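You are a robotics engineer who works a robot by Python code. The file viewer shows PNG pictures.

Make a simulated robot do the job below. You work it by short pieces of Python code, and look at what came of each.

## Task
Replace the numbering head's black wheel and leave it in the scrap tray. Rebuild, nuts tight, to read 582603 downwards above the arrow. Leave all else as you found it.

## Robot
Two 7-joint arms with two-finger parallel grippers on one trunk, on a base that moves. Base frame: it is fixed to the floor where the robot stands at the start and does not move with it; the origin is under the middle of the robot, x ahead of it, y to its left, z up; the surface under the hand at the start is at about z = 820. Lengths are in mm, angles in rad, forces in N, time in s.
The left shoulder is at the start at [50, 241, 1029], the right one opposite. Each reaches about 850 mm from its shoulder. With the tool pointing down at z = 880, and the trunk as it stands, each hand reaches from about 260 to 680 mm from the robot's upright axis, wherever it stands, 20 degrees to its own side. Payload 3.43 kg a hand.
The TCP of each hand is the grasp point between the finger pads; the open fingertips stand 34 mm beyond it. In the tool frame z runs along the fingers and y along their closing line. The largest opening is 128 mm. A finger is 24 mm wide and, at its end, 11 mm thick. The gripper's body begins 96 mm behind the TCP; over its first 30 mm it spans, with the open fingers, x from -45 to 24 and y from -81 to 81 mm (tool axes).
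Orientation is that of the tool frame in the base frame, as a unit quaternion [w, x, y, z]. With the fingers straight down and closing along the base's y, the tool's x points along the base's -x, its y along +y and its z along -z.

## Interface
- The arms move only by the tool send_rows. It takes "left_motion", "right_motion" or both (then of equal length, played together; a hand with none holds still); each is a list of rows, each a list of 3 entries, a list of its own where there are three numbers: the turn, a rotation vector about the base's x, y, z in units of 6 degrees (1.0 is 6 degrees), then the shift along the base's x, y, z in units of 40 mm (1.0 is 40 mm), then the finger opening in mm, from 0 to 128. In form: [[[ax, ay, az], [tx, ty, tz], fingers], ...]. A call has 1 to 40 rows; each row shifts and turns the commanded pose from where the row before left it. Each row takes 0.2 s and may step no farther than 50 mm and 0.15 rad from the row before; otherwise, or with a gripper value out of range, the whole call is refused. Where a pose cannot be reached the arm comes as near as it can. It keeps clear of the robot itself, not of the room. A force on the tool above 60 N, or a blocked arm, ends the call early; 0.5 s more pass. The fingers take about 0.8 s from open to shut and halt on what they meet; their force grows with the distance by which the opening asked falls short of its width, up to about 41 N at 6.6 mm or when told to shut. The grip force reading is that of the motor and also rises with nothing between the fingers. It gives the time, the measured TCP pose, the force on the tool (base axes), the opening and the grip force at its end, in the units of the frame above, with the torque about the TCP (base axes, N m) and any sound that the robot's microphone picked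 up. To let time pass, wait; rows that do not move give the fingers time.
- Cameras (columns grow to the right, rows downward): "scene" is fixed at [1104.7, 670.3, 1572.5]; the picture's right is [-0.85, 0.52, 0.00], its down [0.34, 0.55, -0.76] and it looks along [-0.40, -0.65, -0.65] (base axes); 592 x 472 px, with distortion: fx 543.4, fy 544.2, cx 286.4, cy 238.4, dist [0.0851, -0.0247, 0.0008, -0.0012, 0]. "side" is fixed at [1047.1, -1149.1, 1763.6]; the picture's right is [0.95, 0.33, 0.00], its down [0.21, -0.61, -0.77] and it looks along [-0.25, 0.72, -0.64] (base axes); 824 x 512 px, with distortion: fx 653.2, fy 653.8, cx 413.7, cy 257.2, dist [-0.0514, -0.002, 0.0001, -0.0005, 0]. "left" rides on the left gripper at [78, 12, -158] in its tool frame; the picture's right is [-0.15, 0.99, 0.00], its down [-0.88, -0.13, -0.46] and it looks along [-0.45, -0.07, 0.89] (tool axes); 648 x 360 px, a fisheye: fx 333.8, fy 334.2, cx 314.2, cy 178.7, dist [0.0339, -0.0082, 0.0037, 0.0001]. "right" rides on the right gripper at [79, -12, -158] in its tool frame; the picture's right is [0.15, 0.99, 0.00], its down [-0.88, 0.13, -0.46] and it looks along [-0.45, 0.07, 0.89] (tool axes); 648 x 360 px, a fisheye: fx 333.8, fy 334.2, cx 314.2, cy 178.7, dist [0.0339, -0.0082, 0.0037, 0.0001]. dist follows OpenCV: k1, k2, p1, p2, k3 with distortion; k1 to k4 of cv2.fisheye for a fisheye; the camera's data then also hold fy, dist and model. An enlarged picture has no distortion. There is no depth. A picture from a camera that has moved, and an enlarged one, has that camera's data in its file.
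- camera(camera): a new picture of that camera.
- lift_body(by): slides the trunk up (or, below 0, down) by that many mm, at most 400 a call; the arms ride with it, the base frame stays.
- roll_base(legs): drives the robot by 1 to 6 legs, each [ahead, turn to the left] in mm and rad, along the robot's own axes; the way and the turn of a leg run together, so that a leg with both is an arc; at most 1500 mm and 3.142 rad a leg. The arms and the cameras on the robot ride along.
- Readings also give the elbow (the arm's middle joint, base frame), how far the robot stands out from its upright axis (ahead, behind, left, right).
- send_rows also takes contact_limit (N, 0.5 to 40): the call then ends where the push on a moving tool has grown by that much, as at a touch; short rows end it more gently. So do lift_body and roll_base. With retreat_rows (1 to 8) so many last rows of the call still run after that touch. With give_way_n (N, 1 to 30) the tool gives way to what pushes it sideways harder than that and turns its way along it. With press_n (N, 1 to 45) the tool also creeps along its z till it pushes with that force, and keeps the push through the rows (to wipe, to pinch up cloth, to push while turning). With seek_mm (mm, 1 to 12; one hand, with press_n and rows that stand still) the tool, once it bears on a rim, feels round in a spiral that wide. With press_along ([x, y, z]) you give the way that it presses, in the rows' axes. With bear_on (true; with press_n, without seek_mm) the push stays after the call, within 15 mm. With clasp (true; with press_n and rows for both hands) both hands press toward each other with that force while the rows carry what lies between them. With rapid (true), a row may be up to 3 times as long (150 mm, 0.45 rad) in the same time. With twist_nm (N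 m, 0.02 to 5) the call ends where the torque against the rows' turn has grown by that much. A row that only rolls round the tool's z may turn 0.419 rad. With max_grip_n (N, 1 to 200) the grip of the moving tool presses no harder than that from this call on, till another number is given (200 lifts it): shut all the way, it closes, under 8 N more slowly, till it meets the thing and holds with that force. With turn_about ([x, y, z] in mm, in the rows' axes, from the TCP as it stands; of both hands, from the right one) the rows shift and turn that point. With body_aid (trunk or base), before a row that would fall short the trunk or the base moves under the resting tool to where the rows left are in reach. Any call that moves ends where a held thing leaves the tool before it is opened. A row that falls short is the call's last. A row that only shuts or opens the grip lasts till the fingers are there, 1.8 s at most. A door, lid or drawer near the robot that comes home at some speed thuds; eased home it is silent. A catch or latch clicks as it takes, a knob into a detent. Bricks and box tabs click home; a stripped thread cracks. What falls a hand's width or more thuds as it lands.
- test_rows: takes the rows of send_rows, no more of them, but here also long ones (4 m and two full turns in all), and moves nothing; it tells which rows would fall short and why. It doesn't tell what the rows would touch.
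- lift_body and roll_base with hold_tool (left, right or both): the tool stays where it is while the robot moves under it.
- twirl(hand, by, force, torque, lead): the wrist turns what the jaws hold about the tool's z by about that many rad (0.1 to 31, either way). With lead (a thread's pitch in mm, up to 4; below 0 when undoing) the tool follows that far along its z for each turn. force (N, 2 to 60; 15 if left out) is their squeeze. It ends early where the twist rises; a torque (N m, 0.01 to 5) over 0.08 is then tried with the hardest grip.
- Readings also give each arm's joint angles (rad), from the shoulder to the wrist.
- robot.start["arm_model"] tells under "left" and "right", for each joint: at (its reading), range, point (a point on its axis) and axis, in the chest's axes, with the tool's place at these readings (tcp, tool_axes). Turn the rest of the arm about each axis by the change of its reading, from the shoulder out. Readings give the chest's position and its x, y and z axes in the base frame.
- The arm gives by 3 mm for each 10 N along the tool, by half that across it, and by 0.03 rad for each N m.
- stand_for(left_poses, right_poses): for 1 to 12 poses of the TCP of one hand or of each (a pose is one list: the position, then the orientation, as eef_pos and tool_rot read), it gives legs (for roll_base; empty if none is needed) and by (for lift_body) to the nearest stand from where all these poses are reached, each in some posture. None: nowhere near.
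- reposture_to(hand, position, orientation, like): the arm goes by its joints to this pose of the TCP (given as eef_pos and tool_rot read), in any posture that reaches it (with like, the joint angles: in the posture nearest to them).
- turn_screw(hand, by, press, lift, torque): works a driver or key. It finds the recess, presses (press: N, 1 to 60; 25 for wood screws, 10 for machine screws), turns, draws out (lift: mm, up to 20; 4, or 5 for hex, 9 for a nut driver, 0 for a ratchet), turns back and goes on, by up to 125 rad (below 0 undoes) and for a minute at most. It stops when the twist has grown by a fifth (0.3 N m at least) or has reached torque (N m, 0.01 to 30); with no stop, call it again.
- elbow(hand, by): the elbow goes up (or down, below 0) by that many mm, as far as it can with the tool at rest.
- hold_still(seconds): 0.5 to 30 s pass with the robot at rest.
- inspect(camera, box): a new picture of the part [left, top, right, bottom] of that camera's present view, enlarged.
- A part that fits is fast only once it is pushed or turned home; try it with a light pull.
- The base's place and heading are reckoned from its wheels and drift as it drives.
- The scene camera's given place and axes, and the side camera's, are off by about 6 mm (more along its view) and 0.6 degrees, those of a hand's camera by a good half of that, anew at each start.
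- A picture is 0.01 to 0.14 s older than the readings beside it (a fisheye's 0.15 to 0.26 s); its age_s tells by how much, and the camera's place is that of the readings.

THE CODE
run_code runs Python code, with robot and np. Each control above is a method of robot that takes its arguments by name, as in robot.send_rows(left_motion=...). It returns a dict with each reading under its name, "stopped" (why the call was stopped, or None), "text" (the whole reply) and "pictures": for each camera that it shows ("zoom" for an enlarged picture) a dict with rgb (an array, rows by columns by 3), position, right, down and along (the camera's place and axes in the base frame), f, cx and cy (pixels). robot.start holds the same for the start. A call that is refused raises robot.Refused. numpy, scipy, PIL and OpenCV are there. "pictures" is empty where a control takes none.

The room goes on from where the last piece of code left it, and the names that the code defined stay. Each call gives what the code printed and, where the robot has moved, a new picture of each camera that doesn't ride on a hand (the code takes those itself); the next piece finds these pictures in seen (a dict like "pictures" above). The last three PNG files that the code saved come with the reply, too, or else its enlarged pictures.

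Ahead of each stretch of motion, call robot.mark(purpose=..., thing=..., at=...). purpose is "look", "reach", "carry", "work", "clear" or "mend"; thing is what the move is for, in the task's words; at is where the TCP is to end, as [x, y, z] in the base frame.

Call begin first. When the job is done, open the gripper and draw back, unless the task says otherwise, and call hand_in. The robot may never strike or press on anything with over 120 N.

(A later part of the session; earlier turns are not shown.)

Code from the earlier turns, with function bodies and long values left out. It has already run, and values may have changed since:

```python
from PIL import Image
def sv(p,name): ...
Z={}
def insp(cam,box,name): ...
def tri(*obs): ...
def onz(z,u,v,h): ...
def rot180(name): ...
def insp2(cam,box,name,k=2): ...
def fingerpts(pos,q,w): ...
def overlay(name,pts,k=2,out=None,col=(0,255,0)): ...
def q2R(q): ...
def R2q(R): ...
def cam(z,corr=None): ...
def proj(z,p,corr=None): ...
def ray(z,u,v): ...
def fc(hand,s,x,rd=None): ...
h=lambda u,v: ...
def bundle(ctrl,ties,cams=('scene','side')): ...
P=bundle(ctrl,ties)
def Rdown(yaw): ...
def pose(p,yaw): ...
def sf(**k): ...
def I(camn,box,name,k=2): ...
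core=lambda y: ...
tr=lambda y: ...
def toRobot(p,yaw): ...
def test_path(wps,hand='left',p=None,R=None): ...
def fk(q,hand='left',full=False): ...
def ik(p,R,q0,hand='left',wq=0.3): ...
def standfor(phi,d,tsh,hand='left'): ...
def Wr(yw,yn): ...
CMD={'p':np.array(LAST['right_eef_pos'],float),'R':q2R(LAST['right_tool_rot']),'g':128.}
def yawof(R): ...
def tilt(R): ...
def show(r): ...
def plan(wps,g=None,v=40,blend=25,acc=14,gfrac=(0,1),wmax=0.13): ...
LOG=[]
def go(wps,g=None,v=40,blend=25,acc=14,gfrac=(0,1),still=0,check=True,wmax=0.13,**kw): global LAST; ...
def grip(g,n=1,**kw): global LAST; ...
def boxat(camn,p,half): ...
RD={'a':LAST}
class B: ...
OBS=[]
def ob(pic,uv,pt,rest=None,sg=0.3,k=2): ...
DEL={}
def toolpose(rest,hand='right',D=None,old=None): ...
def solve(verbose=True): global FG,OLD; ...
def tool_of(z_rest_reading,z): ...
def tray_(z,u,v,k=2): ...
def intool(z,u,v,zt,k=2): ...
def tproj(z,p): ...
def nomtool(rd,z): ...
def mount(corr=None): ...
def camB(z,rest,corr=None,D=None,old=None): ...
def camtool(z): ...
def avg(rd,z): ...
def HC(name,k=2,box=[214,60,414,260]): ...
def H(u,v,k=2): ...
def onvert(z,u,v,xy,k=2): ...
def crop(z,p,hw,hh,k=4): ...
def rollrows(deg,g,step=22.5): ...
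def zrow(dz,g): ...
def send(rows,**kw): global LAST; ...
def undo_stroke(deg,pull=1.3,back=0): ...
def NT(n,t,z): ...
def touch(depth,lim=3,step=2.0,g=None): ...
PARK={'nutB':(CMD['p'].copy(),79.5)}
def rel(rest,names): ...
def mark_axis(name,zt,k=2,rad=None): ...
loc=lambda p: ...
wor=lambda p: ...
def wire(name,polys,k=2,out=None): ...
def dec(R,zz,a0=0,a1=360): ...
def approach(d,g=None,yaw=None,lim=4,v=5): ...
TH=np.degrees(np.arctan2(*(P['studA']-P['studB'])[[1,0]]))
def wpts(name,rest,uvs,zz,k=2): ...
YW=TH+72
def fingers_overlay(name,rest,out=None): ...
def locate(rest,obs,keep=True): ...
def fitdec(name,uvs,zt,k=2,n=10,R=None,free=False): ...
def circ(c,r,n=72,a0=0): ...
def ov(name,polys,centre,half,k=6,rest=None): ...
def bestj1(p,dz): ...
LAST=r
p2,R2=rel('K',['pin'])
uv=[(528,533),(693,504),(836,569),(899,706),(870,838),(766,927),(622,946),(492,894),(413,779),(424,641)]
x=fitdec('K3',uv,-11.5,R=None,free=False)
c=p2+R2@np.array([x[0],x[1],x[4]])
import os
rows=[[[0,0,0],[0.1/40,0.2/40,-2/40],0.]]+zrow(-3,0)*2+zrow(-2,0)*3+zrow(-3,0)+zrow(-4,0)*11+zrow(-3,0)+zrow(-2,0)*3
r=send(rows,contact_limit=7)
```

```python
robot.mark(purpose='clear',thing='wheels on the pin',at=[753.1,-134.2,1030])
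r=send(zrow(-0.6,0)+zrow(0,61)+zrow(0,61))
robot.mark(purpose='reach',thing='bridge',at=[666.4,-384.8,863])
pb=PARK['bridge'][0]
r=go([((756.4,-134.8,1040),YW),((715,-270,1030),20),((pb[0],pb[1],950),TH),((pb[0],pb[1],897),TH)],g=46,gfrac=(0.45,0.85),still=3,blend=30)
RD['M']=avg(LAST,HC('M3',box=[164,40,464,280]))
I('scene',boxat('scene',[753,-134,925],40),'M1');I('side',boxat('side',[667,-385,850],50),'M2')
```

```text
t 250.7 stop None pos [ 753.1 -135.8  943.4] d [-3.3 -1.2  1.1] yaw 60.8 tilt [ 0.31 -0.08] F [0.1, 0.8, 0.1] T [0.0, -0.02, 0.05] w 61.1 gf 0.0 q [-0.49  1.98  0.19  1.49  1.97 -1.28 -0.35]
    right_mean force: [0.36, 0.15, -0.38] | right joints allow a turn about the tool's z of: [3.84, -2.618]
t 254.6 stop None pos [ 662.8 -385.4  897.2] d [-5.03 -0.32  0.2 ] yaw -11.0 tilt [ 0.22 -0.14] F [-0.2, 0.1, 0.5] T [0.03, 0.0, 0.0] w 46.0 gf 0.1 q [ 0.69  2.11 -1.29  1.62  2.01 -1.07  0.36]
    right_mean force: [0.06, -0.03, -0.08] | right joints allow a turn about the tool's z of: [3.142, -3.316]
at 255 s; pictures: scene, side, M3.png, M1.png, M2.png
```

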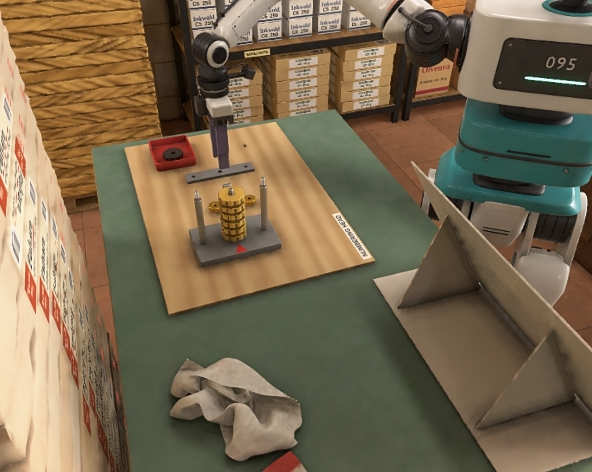

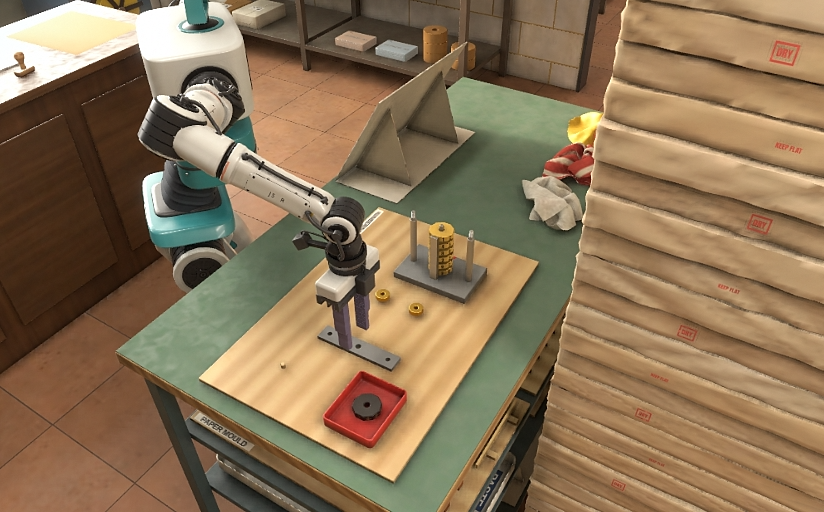

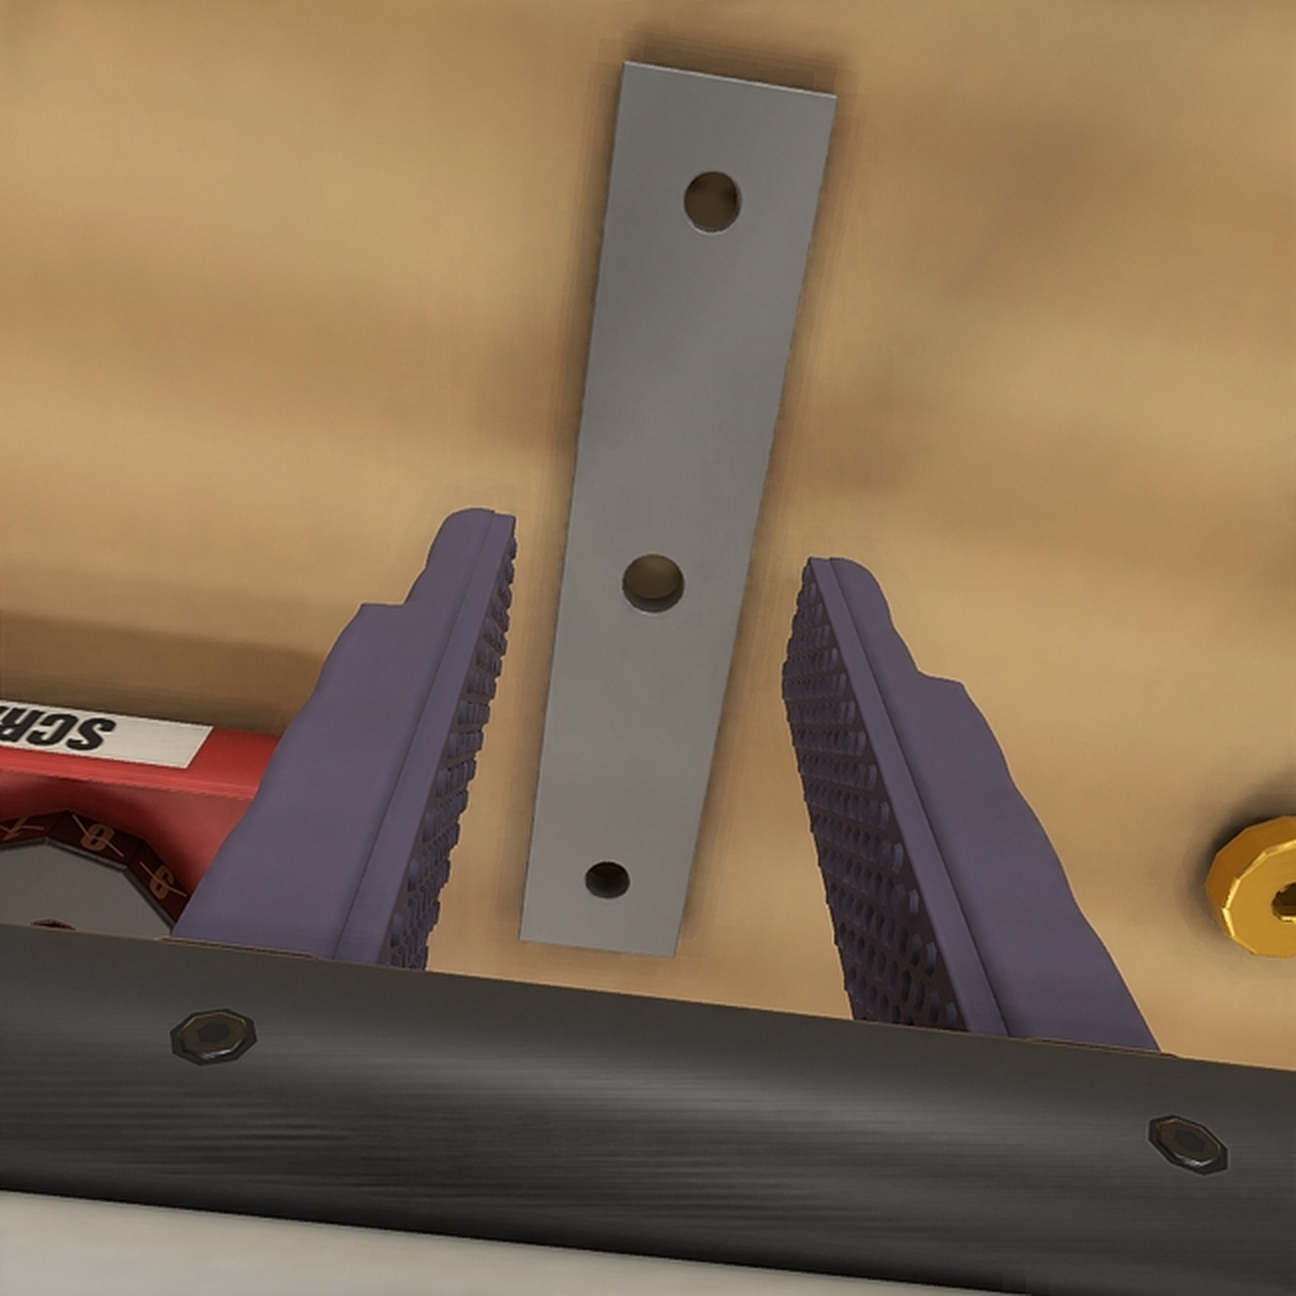

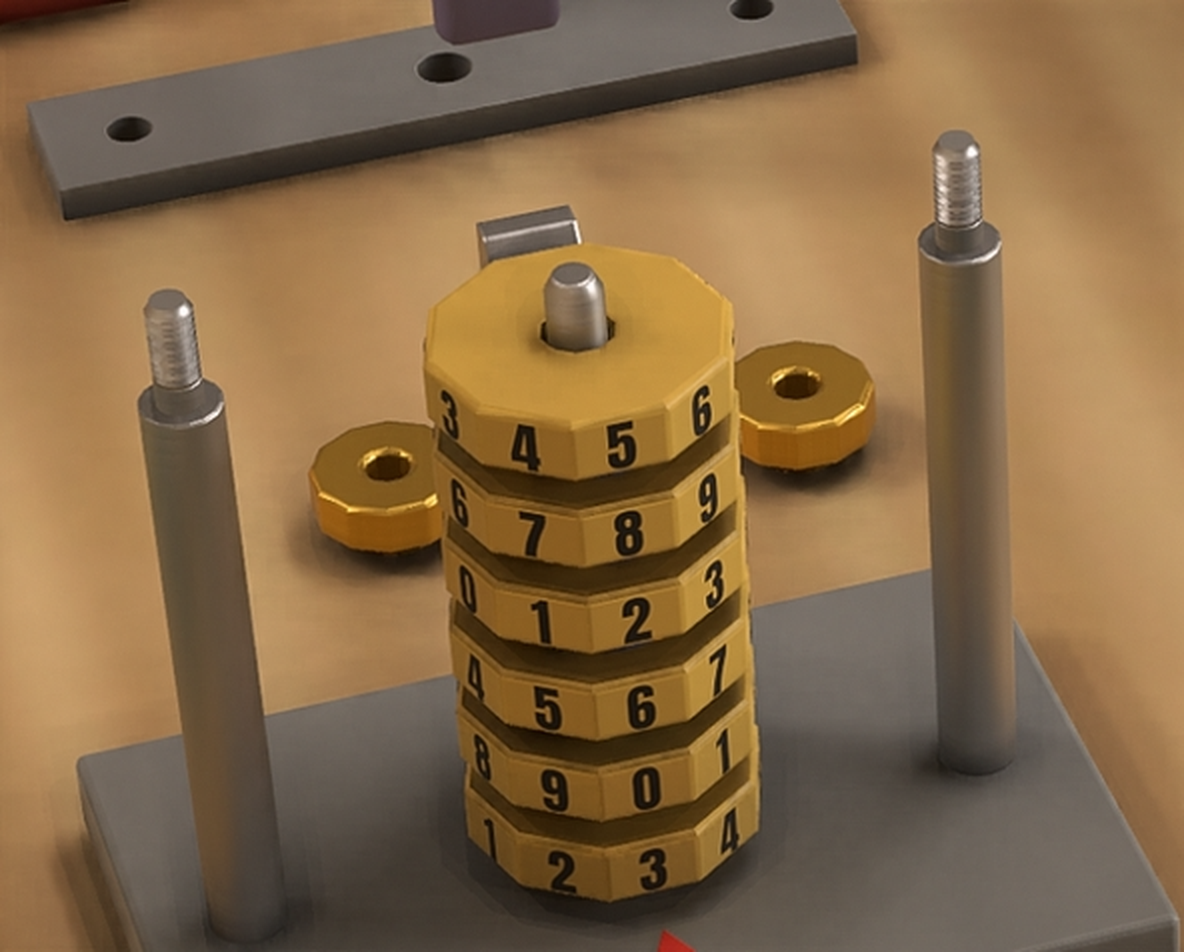

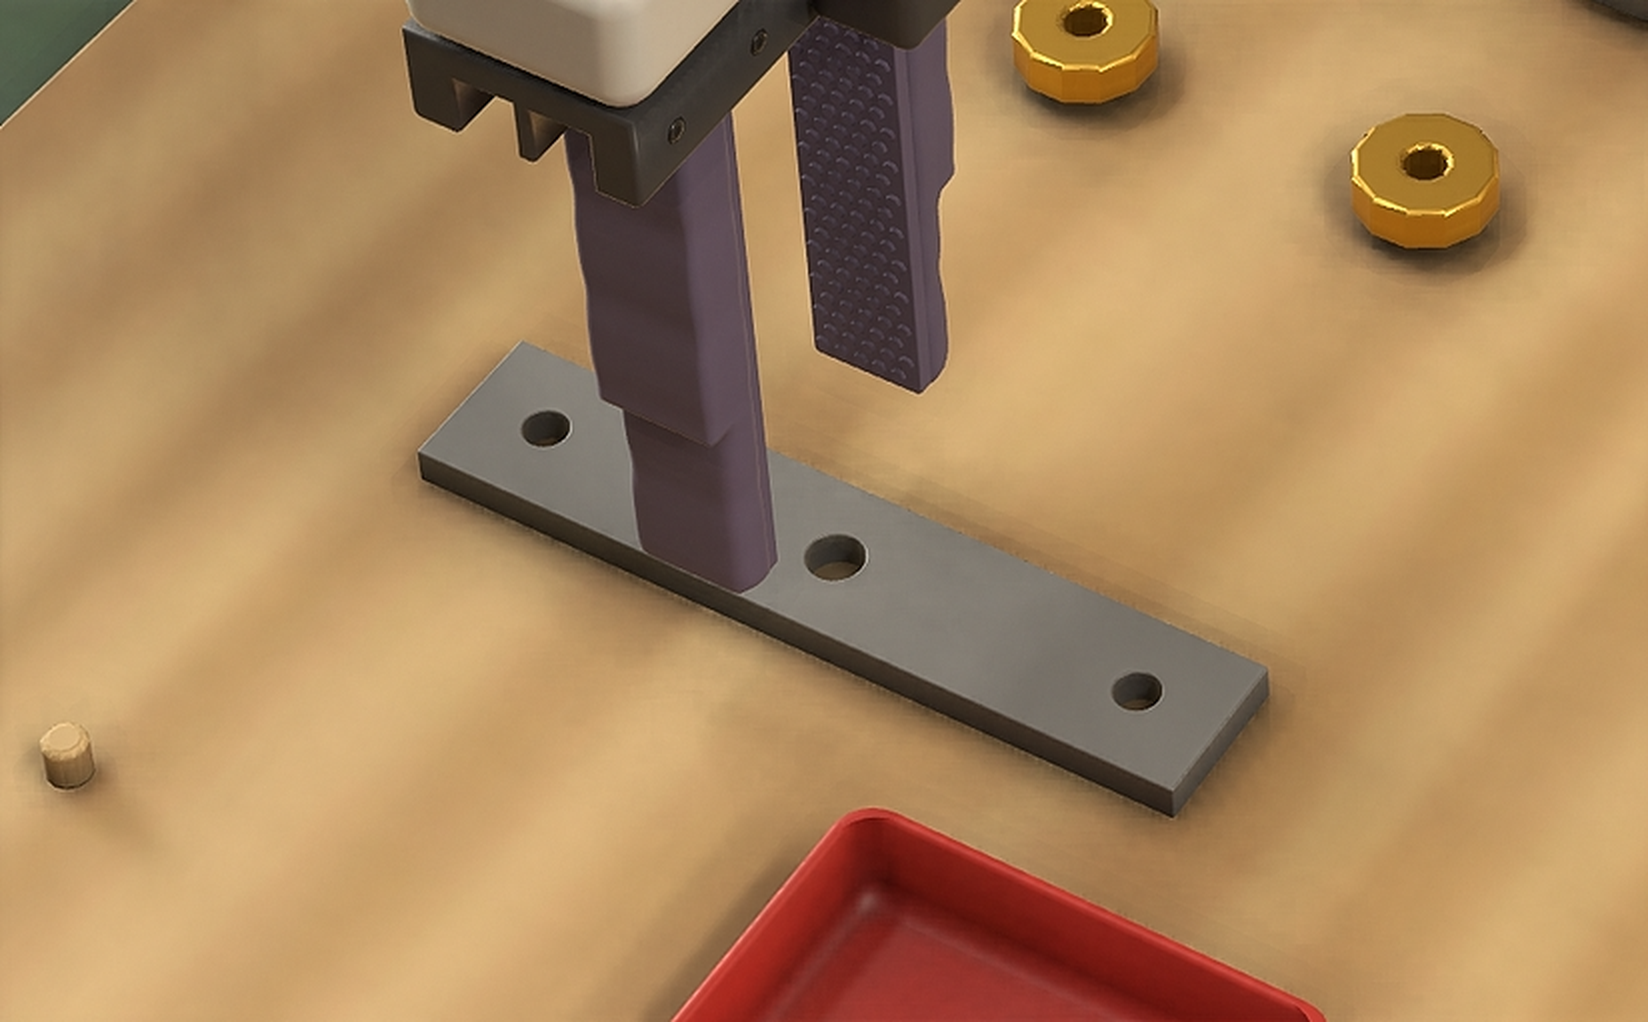

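```python
for zt in (59,60,61):
    hs=np.array([intool(Z['M3'],u,v,zt) for u,v in [(712,202),(653,583),(607,879)]]);cs=np.array([intool(Z['M3'],u,v,zt) for u,v in [(625,62),(837,96),(521,940),(675,957)]])
    print(zt,hs[:,:2].tolist(),np.linalg.norm(hs[0]-hs[2]),cs.mean(0),np.degrees(np.arctan2(*(hs[0]-hs[2])[1::-1])),np.linalg.norm(cs[0]-cs[1]),np.linalg.norm(cs[2]-cs[3]))
print(np.linalg.norm(P['studA']-P['studB']))
print(tri((Z['M1'],*H(444,67,2)),(Z['M2'],*H(835,557,2))))
print(tri((Z['M1'],*H(129,128,2)),(Z['M2'],*H(1137,691,2))))
print(tri((Z['M1'],*H(385,463,2)),(Z['M2'],*H(1426,160,2))),tri((Z['M1'],*H(795,381,2)),(Z['M2'],*H(1086,18,2))))
locate('M',[('M2',(920,393),(-1,1)),('M2',(816,349),(1,1))]);rel('M',[])
for c,l in LOG:
    if np.linalg.norm(c['p'][:2]-pb[:2])<3: print(c['p'],l['right_eef_pos'],l['right_grip_width'])
```

```text
59 [[59.71594005177196, 0.9722633382829518], [-5.775411295662707, 1.0023925862720002], [-71.25951918683637, 0.9991939961722149]] 130.9754620072962 [-5.77  1.25 59.  ] -0.011780932273803267 33.22787297459412 33.05350428060351
60 [[59.64740315879326, 1.0307175115922576], [-6.139371240112837, 1.0609826687387187], [-71.91886950845961, 1.0577696502109308]] 131.5662754484299 [-6.14  1.31 60.  ] -0.011780932273803 33.37775963025318 33.20260438154047
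61 [[59.57886626581456, 1.0891716849015616], [-6.503331184562953, 1.1195727512054372], [-72.57821983008284, 1.1163453042496485]] 132.15708888956365 [-6.5   1.37 61.  ] -0.011780932273804275 33.52764628591225 33.351704482477416
131.67225420761505
(array([ 667.84, -384.65,  836.91]), [0.12, 0.12])
(array([ 732.62, -397.3 ,  837.09]), [0.09, 0.09])
(array([ 740.53, -257.01,  844.55]), [0.19, 0.19]) (array([ 662.39, -240.21,  844.45]), [0.0, 0.0])
res mm [-22.69  11.61  21.03 -10.66]
true tool [ 680.4  -370.96  905.98] yaw -8.4 [-0.81 -0.15] cmd [ 667.83 -385.08  897.  ]
[ 667.83 -385.08  863.1 ] [667.2, -384.7, 874.3] 33.8
[ 667.83 -385.08  897.  ] [662.8, -385.4, 897.2] 46.0
at 255 s; pictures: none, as the robot has not moved
```

```python
del OBS[-2:];DEL.pop('M')
r=approach((5.5,-0.1,-32.7),lim=4,v=5)
r=send(zrow(0,0)+zrow(0,0)*3)
RD['N']=avg(LAST,HC('N3',box=[164,20,464,260]))
I('side',boxat('side',[667,-385,850],36),'N2')
```

```text
t 256.8 stop None pos [ 669.3 -384.7  864. ] d [-4.03  0.48 -0.3 ] yaw -11.0 tilt [ 0.22 -0.14] F [0.6, 0.5, -0.6] T [0.01, 0.0, 0.0] w 46.0 gf 0.2 q [ 0.68  2.04 -1.34  1.57  2.   -1.    0.36]
    right joints allow a turn about the tool's z of: [3.142, -3.316]
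t 258.1 stop None pos [ 669.4 -384.7  864. ] d [-3.93  0.48 -0.3 ] yaw -11.0 tilt [ 0.22 -0.14] F [-0.1, -0.6, 0.7] T [-0.01, 0.01, 0.0] w 33.8 gf 40.8 q [ 0.68  2.04 -1.34  1.57  2.   -1.    0.36]
    right_mean force: [0.13, 0.13, 0.13] | right joints allow a turn about the tool's z of: [3.142, -3.316]
at 258 s; pictures: scene, side, N3.png, N2.png
```

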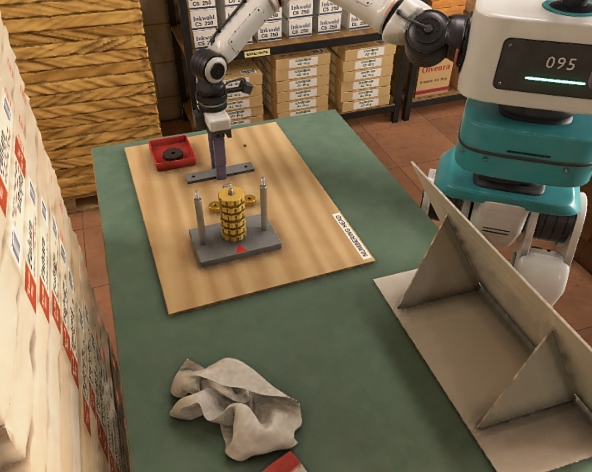

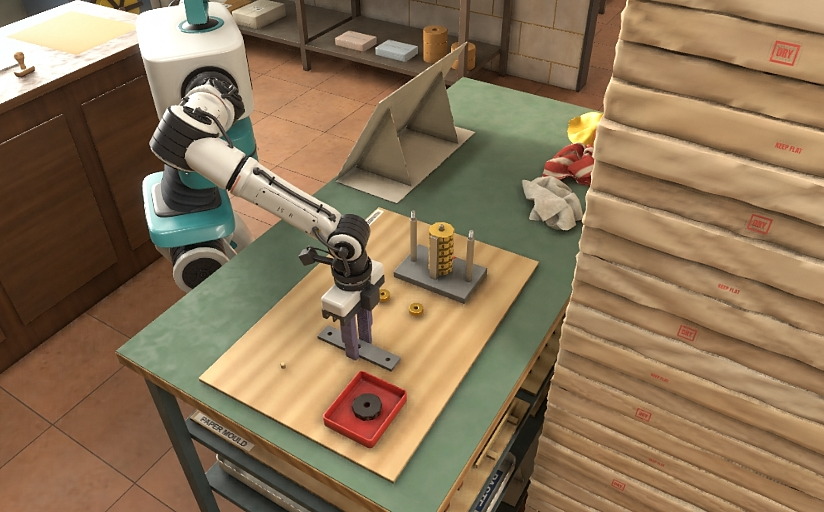

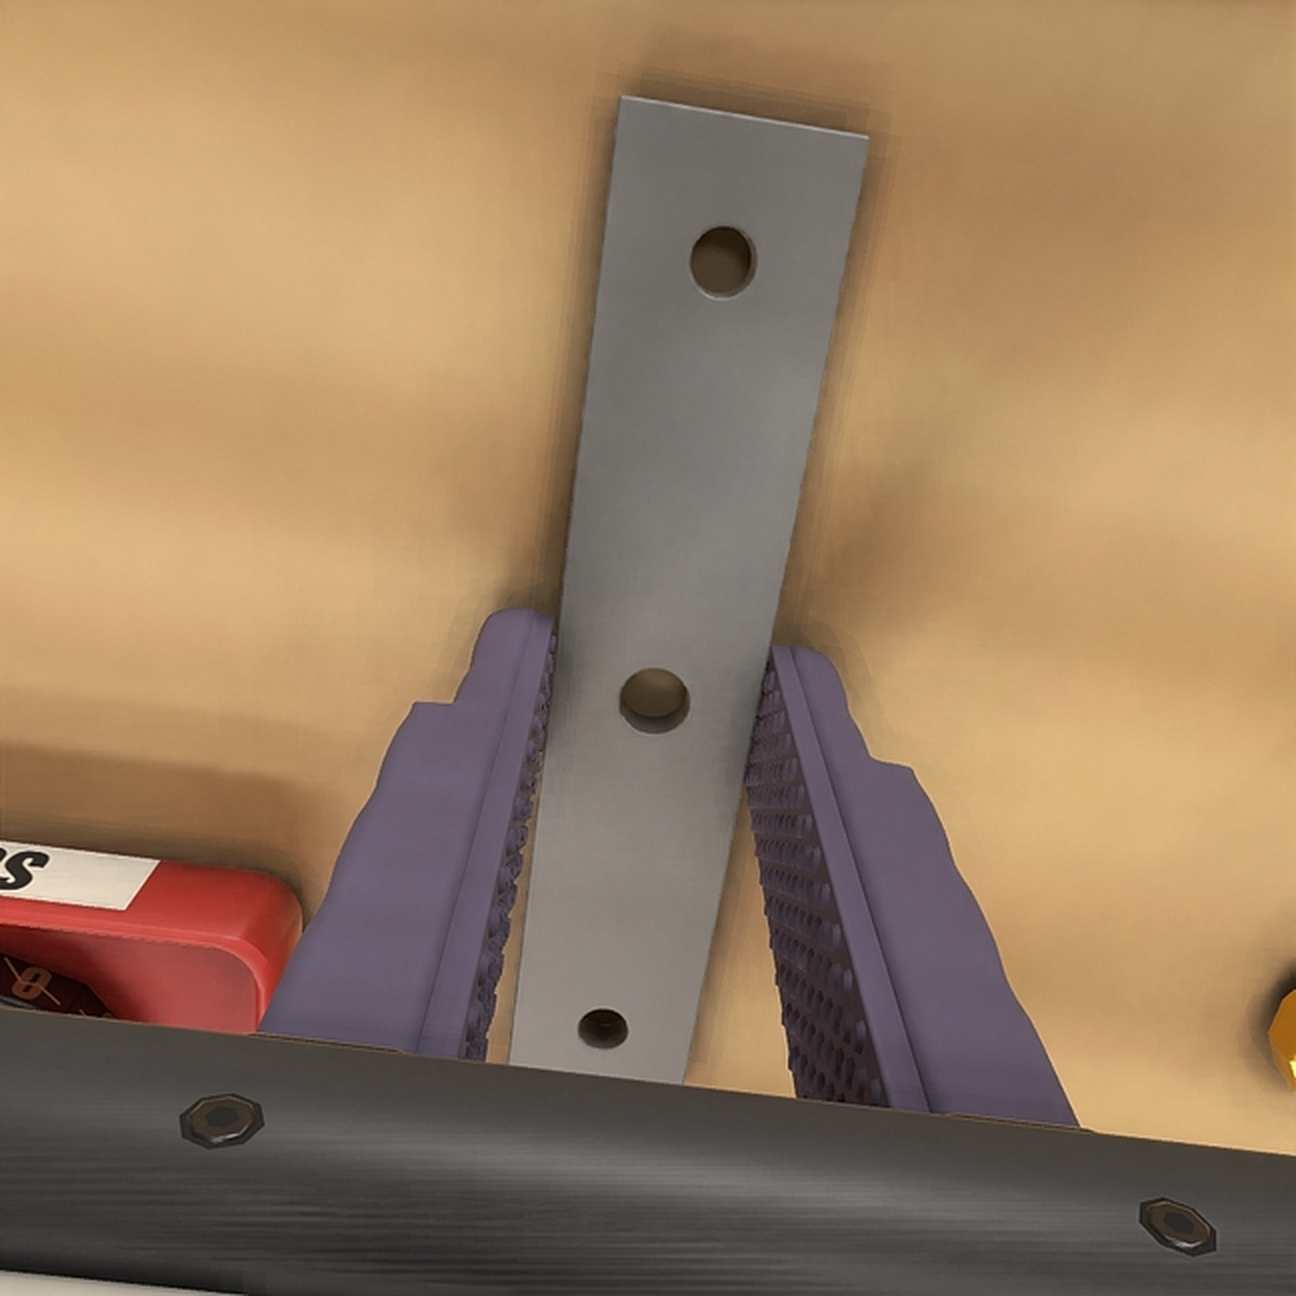

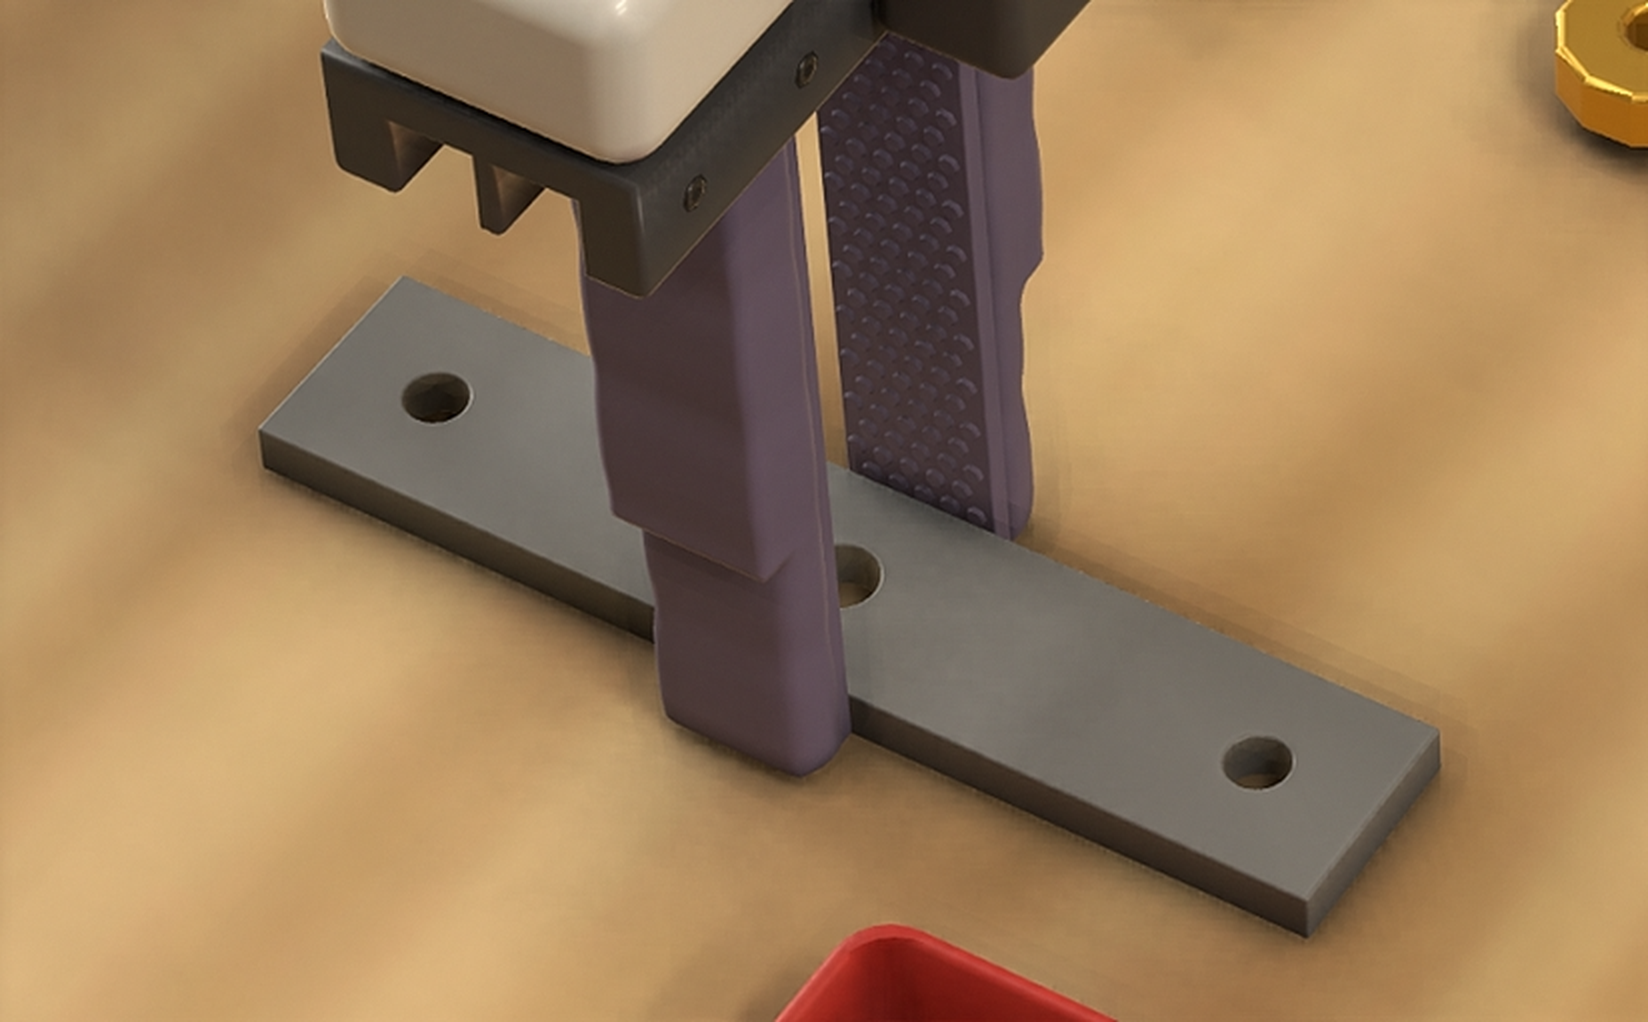

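```python
hs=np.array([intool(Z['N3'],u,v,26.8) for u,v in [(723,261),(654,700),(603,1028)]]);print(hs,np.linalg.norm(hs[0]-hs[2]))
robot.mark(purpose='carry',thing='bridge',at=[753.1,-134.2,991])
p0=CMD['p'].copy()
r=go([((p0[0],p0[1],930),TH),((715,-275,1040),TH),((756.3,-134.7,1050),TH),((756.3,-134.7,1017),TH)],still=3,blend=30,v=36,acc=10)
RD['O']=avg(LAST,HC('O3',box=[164,20,464,260]))
I('scene',boxat('scene',[753,-134,975],45),'O1');I('side',boxat('side',[753,-134,975],36),'O2')
```

```text
[[ 67.32  -0.11  26.8 ]
 [  1.85  -0.11  26.8 ]
 [-63.7   -0.    26.8 ]] 131.02958398530964
t 261.6 stop None pos [ 755.5 -134.8 1016.2] d [-0.8 -0.1 -0.8] yaw -11.0 tilt [ 0.22 -0.14] F [-0.2, -0.2, -2.8] T [-0.02, -0.01, 0.0] w 33.8 gf 41.0 q [-0.35  2.07  0.15  1.44  2.08 -1.4   0.87]
    right_mean force: [0.14, -0.43, -2.98] | right joints allow a turn about the tool's z of: [2.443, -3.84]
at 262 s; pictures: scene, side, O3.png, O1.png, O2.png
```

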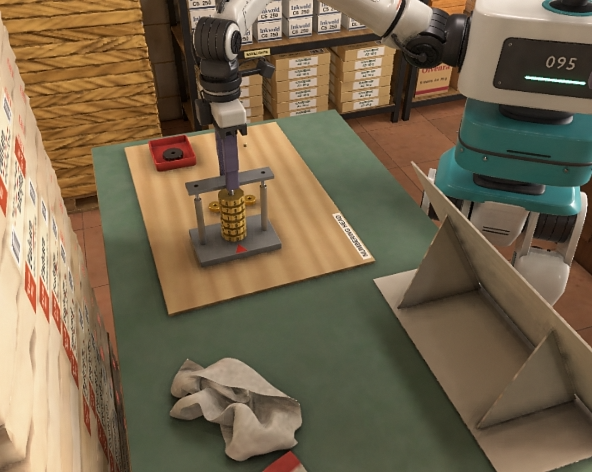

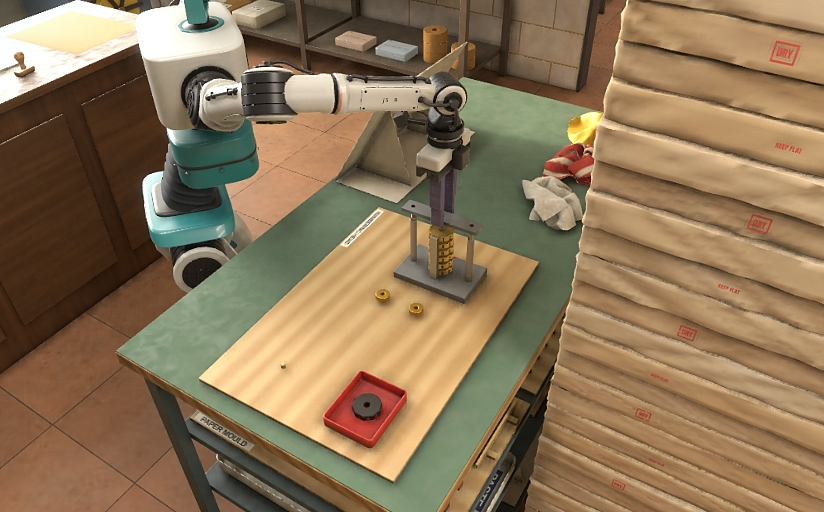

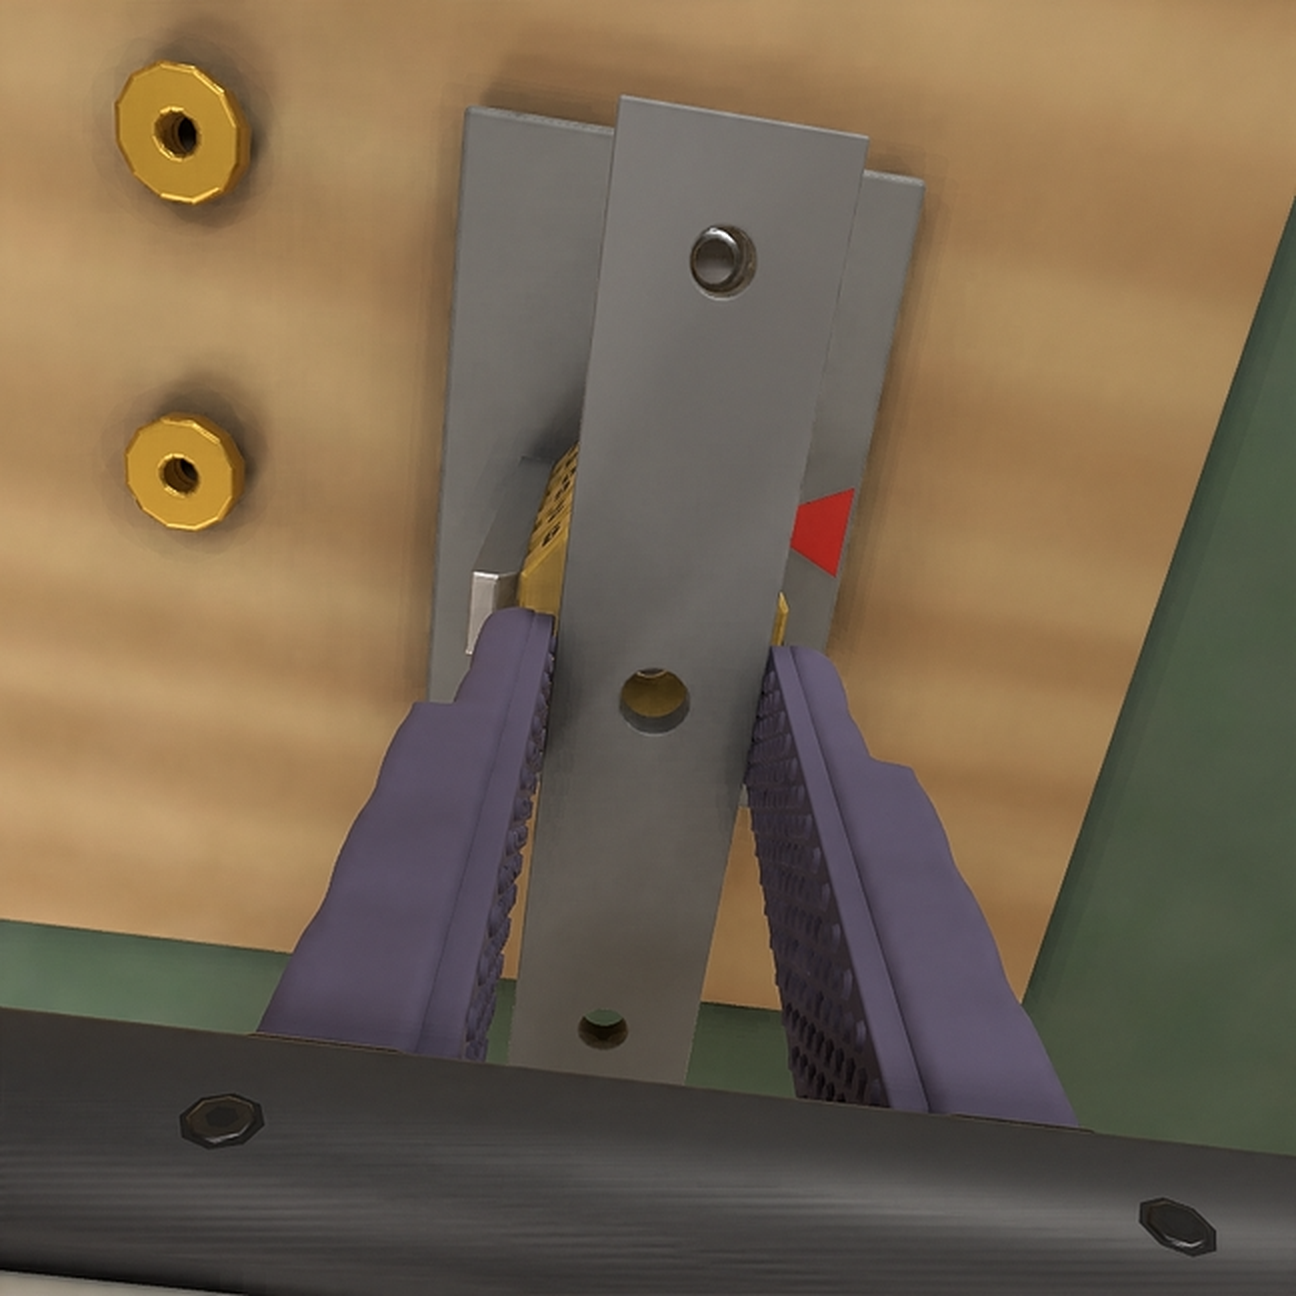

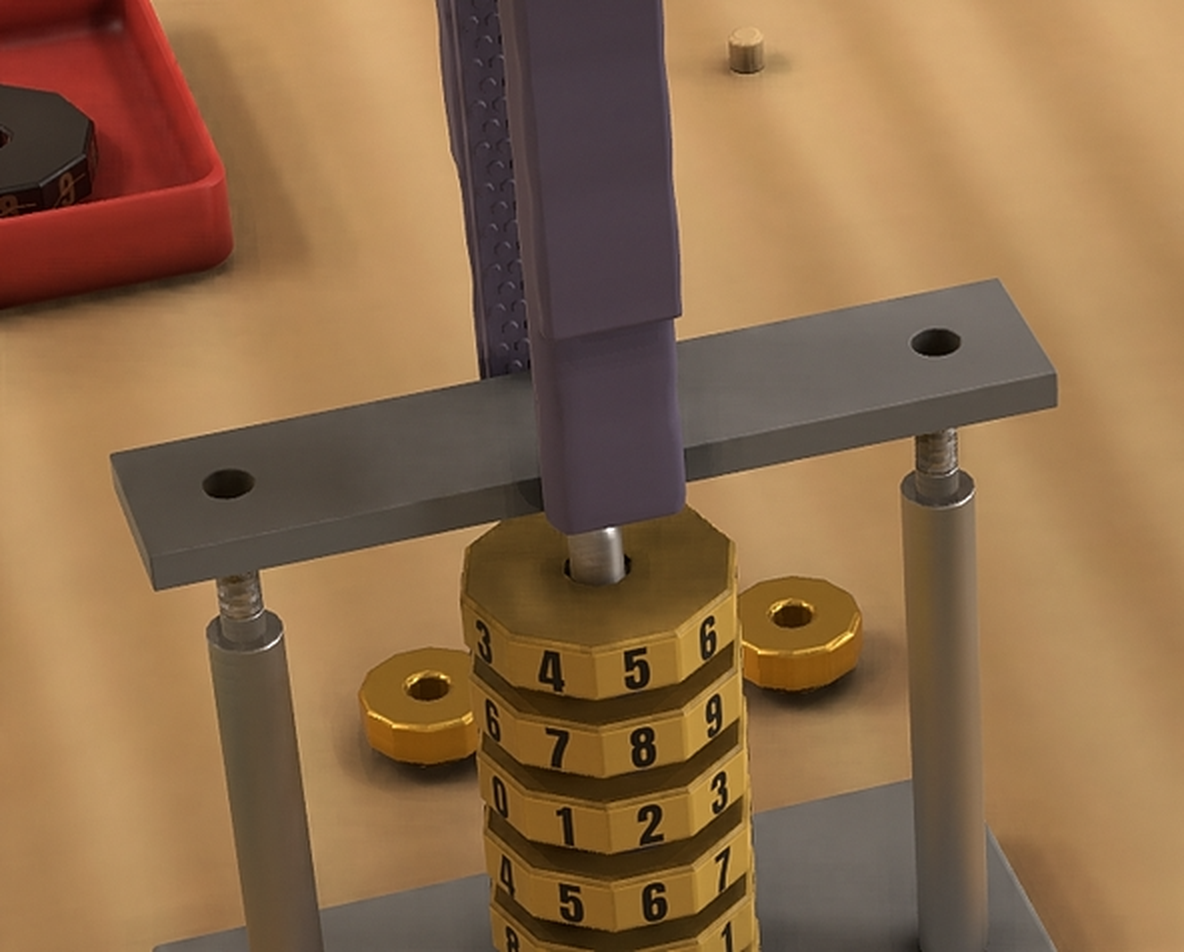

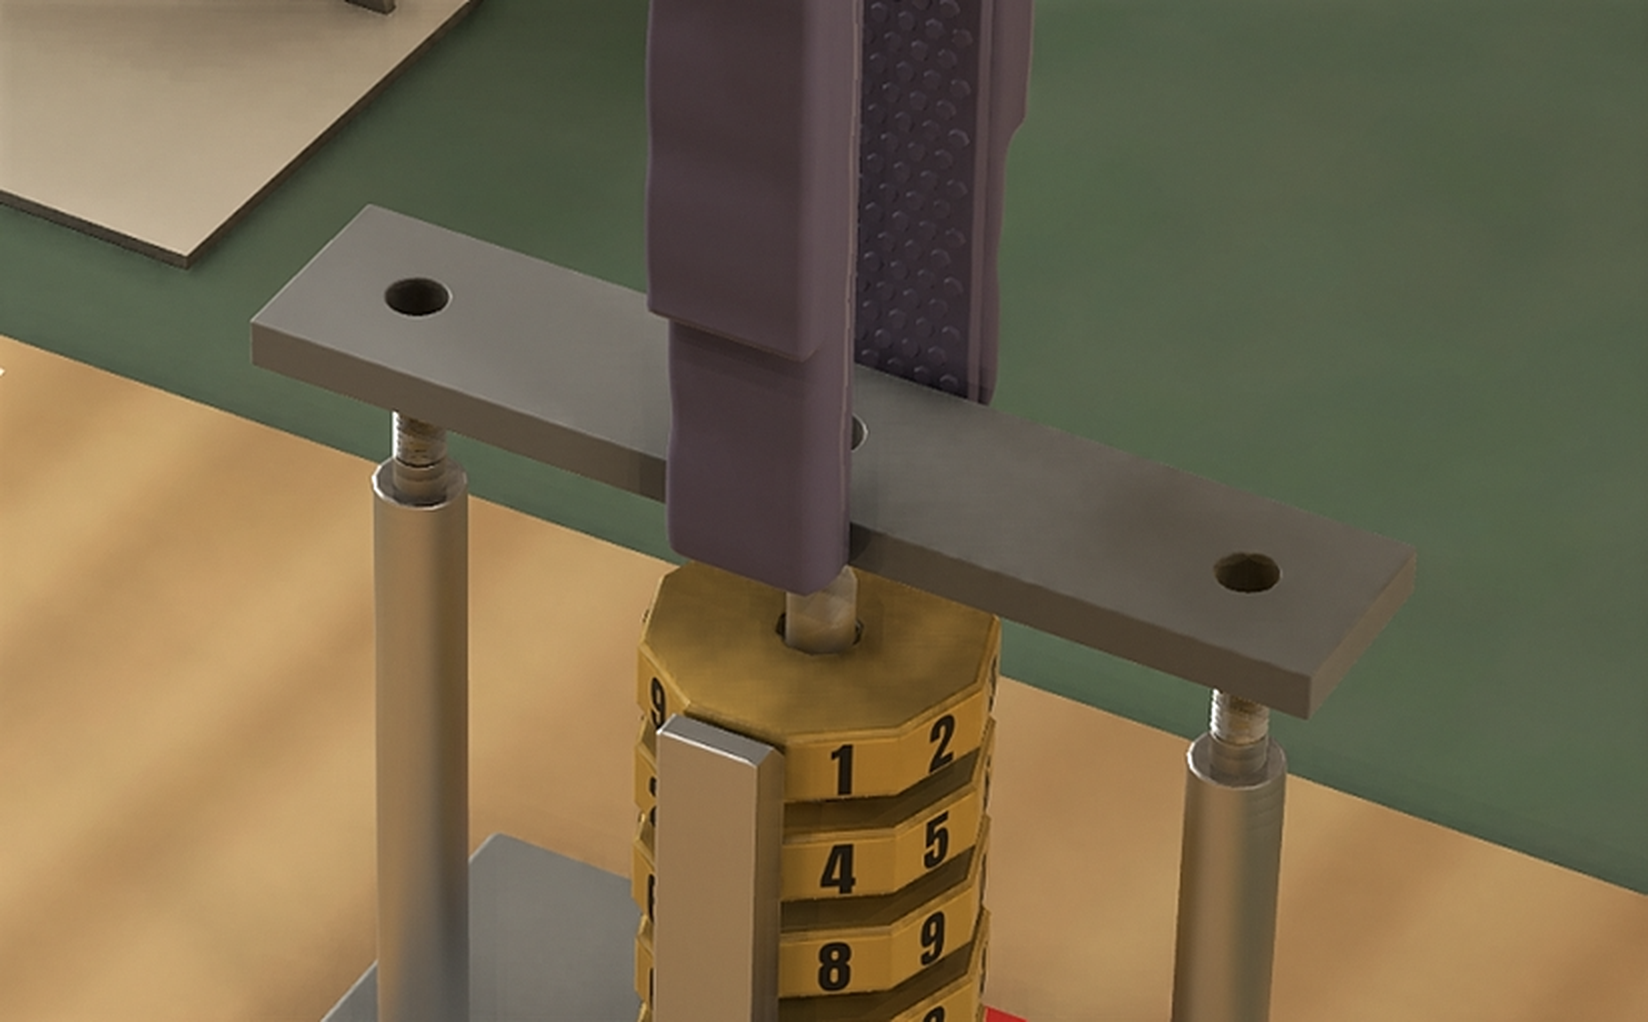

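```python
hA,eA=tri((Z['O1'],*H(228,483,2)),(Z['O2'],*H(1247,572,2)));hB,eB=tri((Z['O1'],*H(936,342,2)),(Z['O2'],*H(417,297,2)))
print(hA,eA,hA-P['studA']);print(hB,eB,hB-P['studB'])
print(intool(Z['O3'],715,258,39.5),intool(Z['O3'],723,261,27.3))
print('studs now', tri((Z['M1'],*H(169,297,2)),(Z['L2'],*H(1252,366,2))),tri((Z['M1'],*H(956,138,2)),(Z['L2'],*H(427,91,2))),tri((Z['M1'],*H(573,273,2)),(Z['L2'],*H(829,286,2))))
```

```text
[ 817.39 -146.42  988.9 ] [0.04, 0.04] [-0.49  0.44 12.12]
[ 687.84 -121.07  988.62] [0.03, 0.03] [-0.8   0.62 12.05]
[67.04 -0.55 39.5 ] [67.3  -0.08 27.3 ]
studs now (array([ 817.52, -146.96,  976.9 ]), [0.08, 0.08]) (array([ 688.26, -121.83,  976.57]), [0.13, 0.13]) (array([ 752.91, -134.2 ,  965.84]), [0.1, 0.1])
at 262 s; pictures: none, as the robot has not moved
```

```python
rows=[[[0,0,0],[0.25/40,-0.6/40,-1.5/40],0.]]+zrow(-1.5,0)+zrow(-2,0)*3+zrow(-3,0)*4+zrow(-2,0)*3
print(sum(r[1][2] for r in rows)*40)
p0=CMD['p'].copy()
r=send(rows,contact_limit=5)
if r['stopped']: CMD['p']=np.array([p0[0]+.25,p0[1]-.6,r['right_eef_pos'][2]+0.3])
I('scene',boxat('scene',[753,-134,955],45),'P1');I('side',boxat('side',[753,-134,955],36),'P2')
```

```text
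-27.0
t 264.3 stop stopped in row 11 (right hand): the force on the tool changed by as much as was asked; the commanded pose now lies on the row's line, as far along as the tool got pos [ 754.2 -134.8  996.8] d [ -2.1  -0.1 -20.2] yaw -10.9 tilt [ 0.66 -0.29] F [1.2, 2.6, -2.1] T [0.09, 0.0, -0.06] w 33.8 gf 41.2 q [-0.36  2.04  0.13  1.47  2.05 -1.36  0.87]
    right joints allow a turn about the tool's z of: [2.443, -3.84] | stopped in row 11 (right hand): the force on the tool changed by as much as was asked; the commanded pose now lies on the row's line, as far along as the tool got
at 264 s; pictures: scene, side, P1.png, P2.png
```

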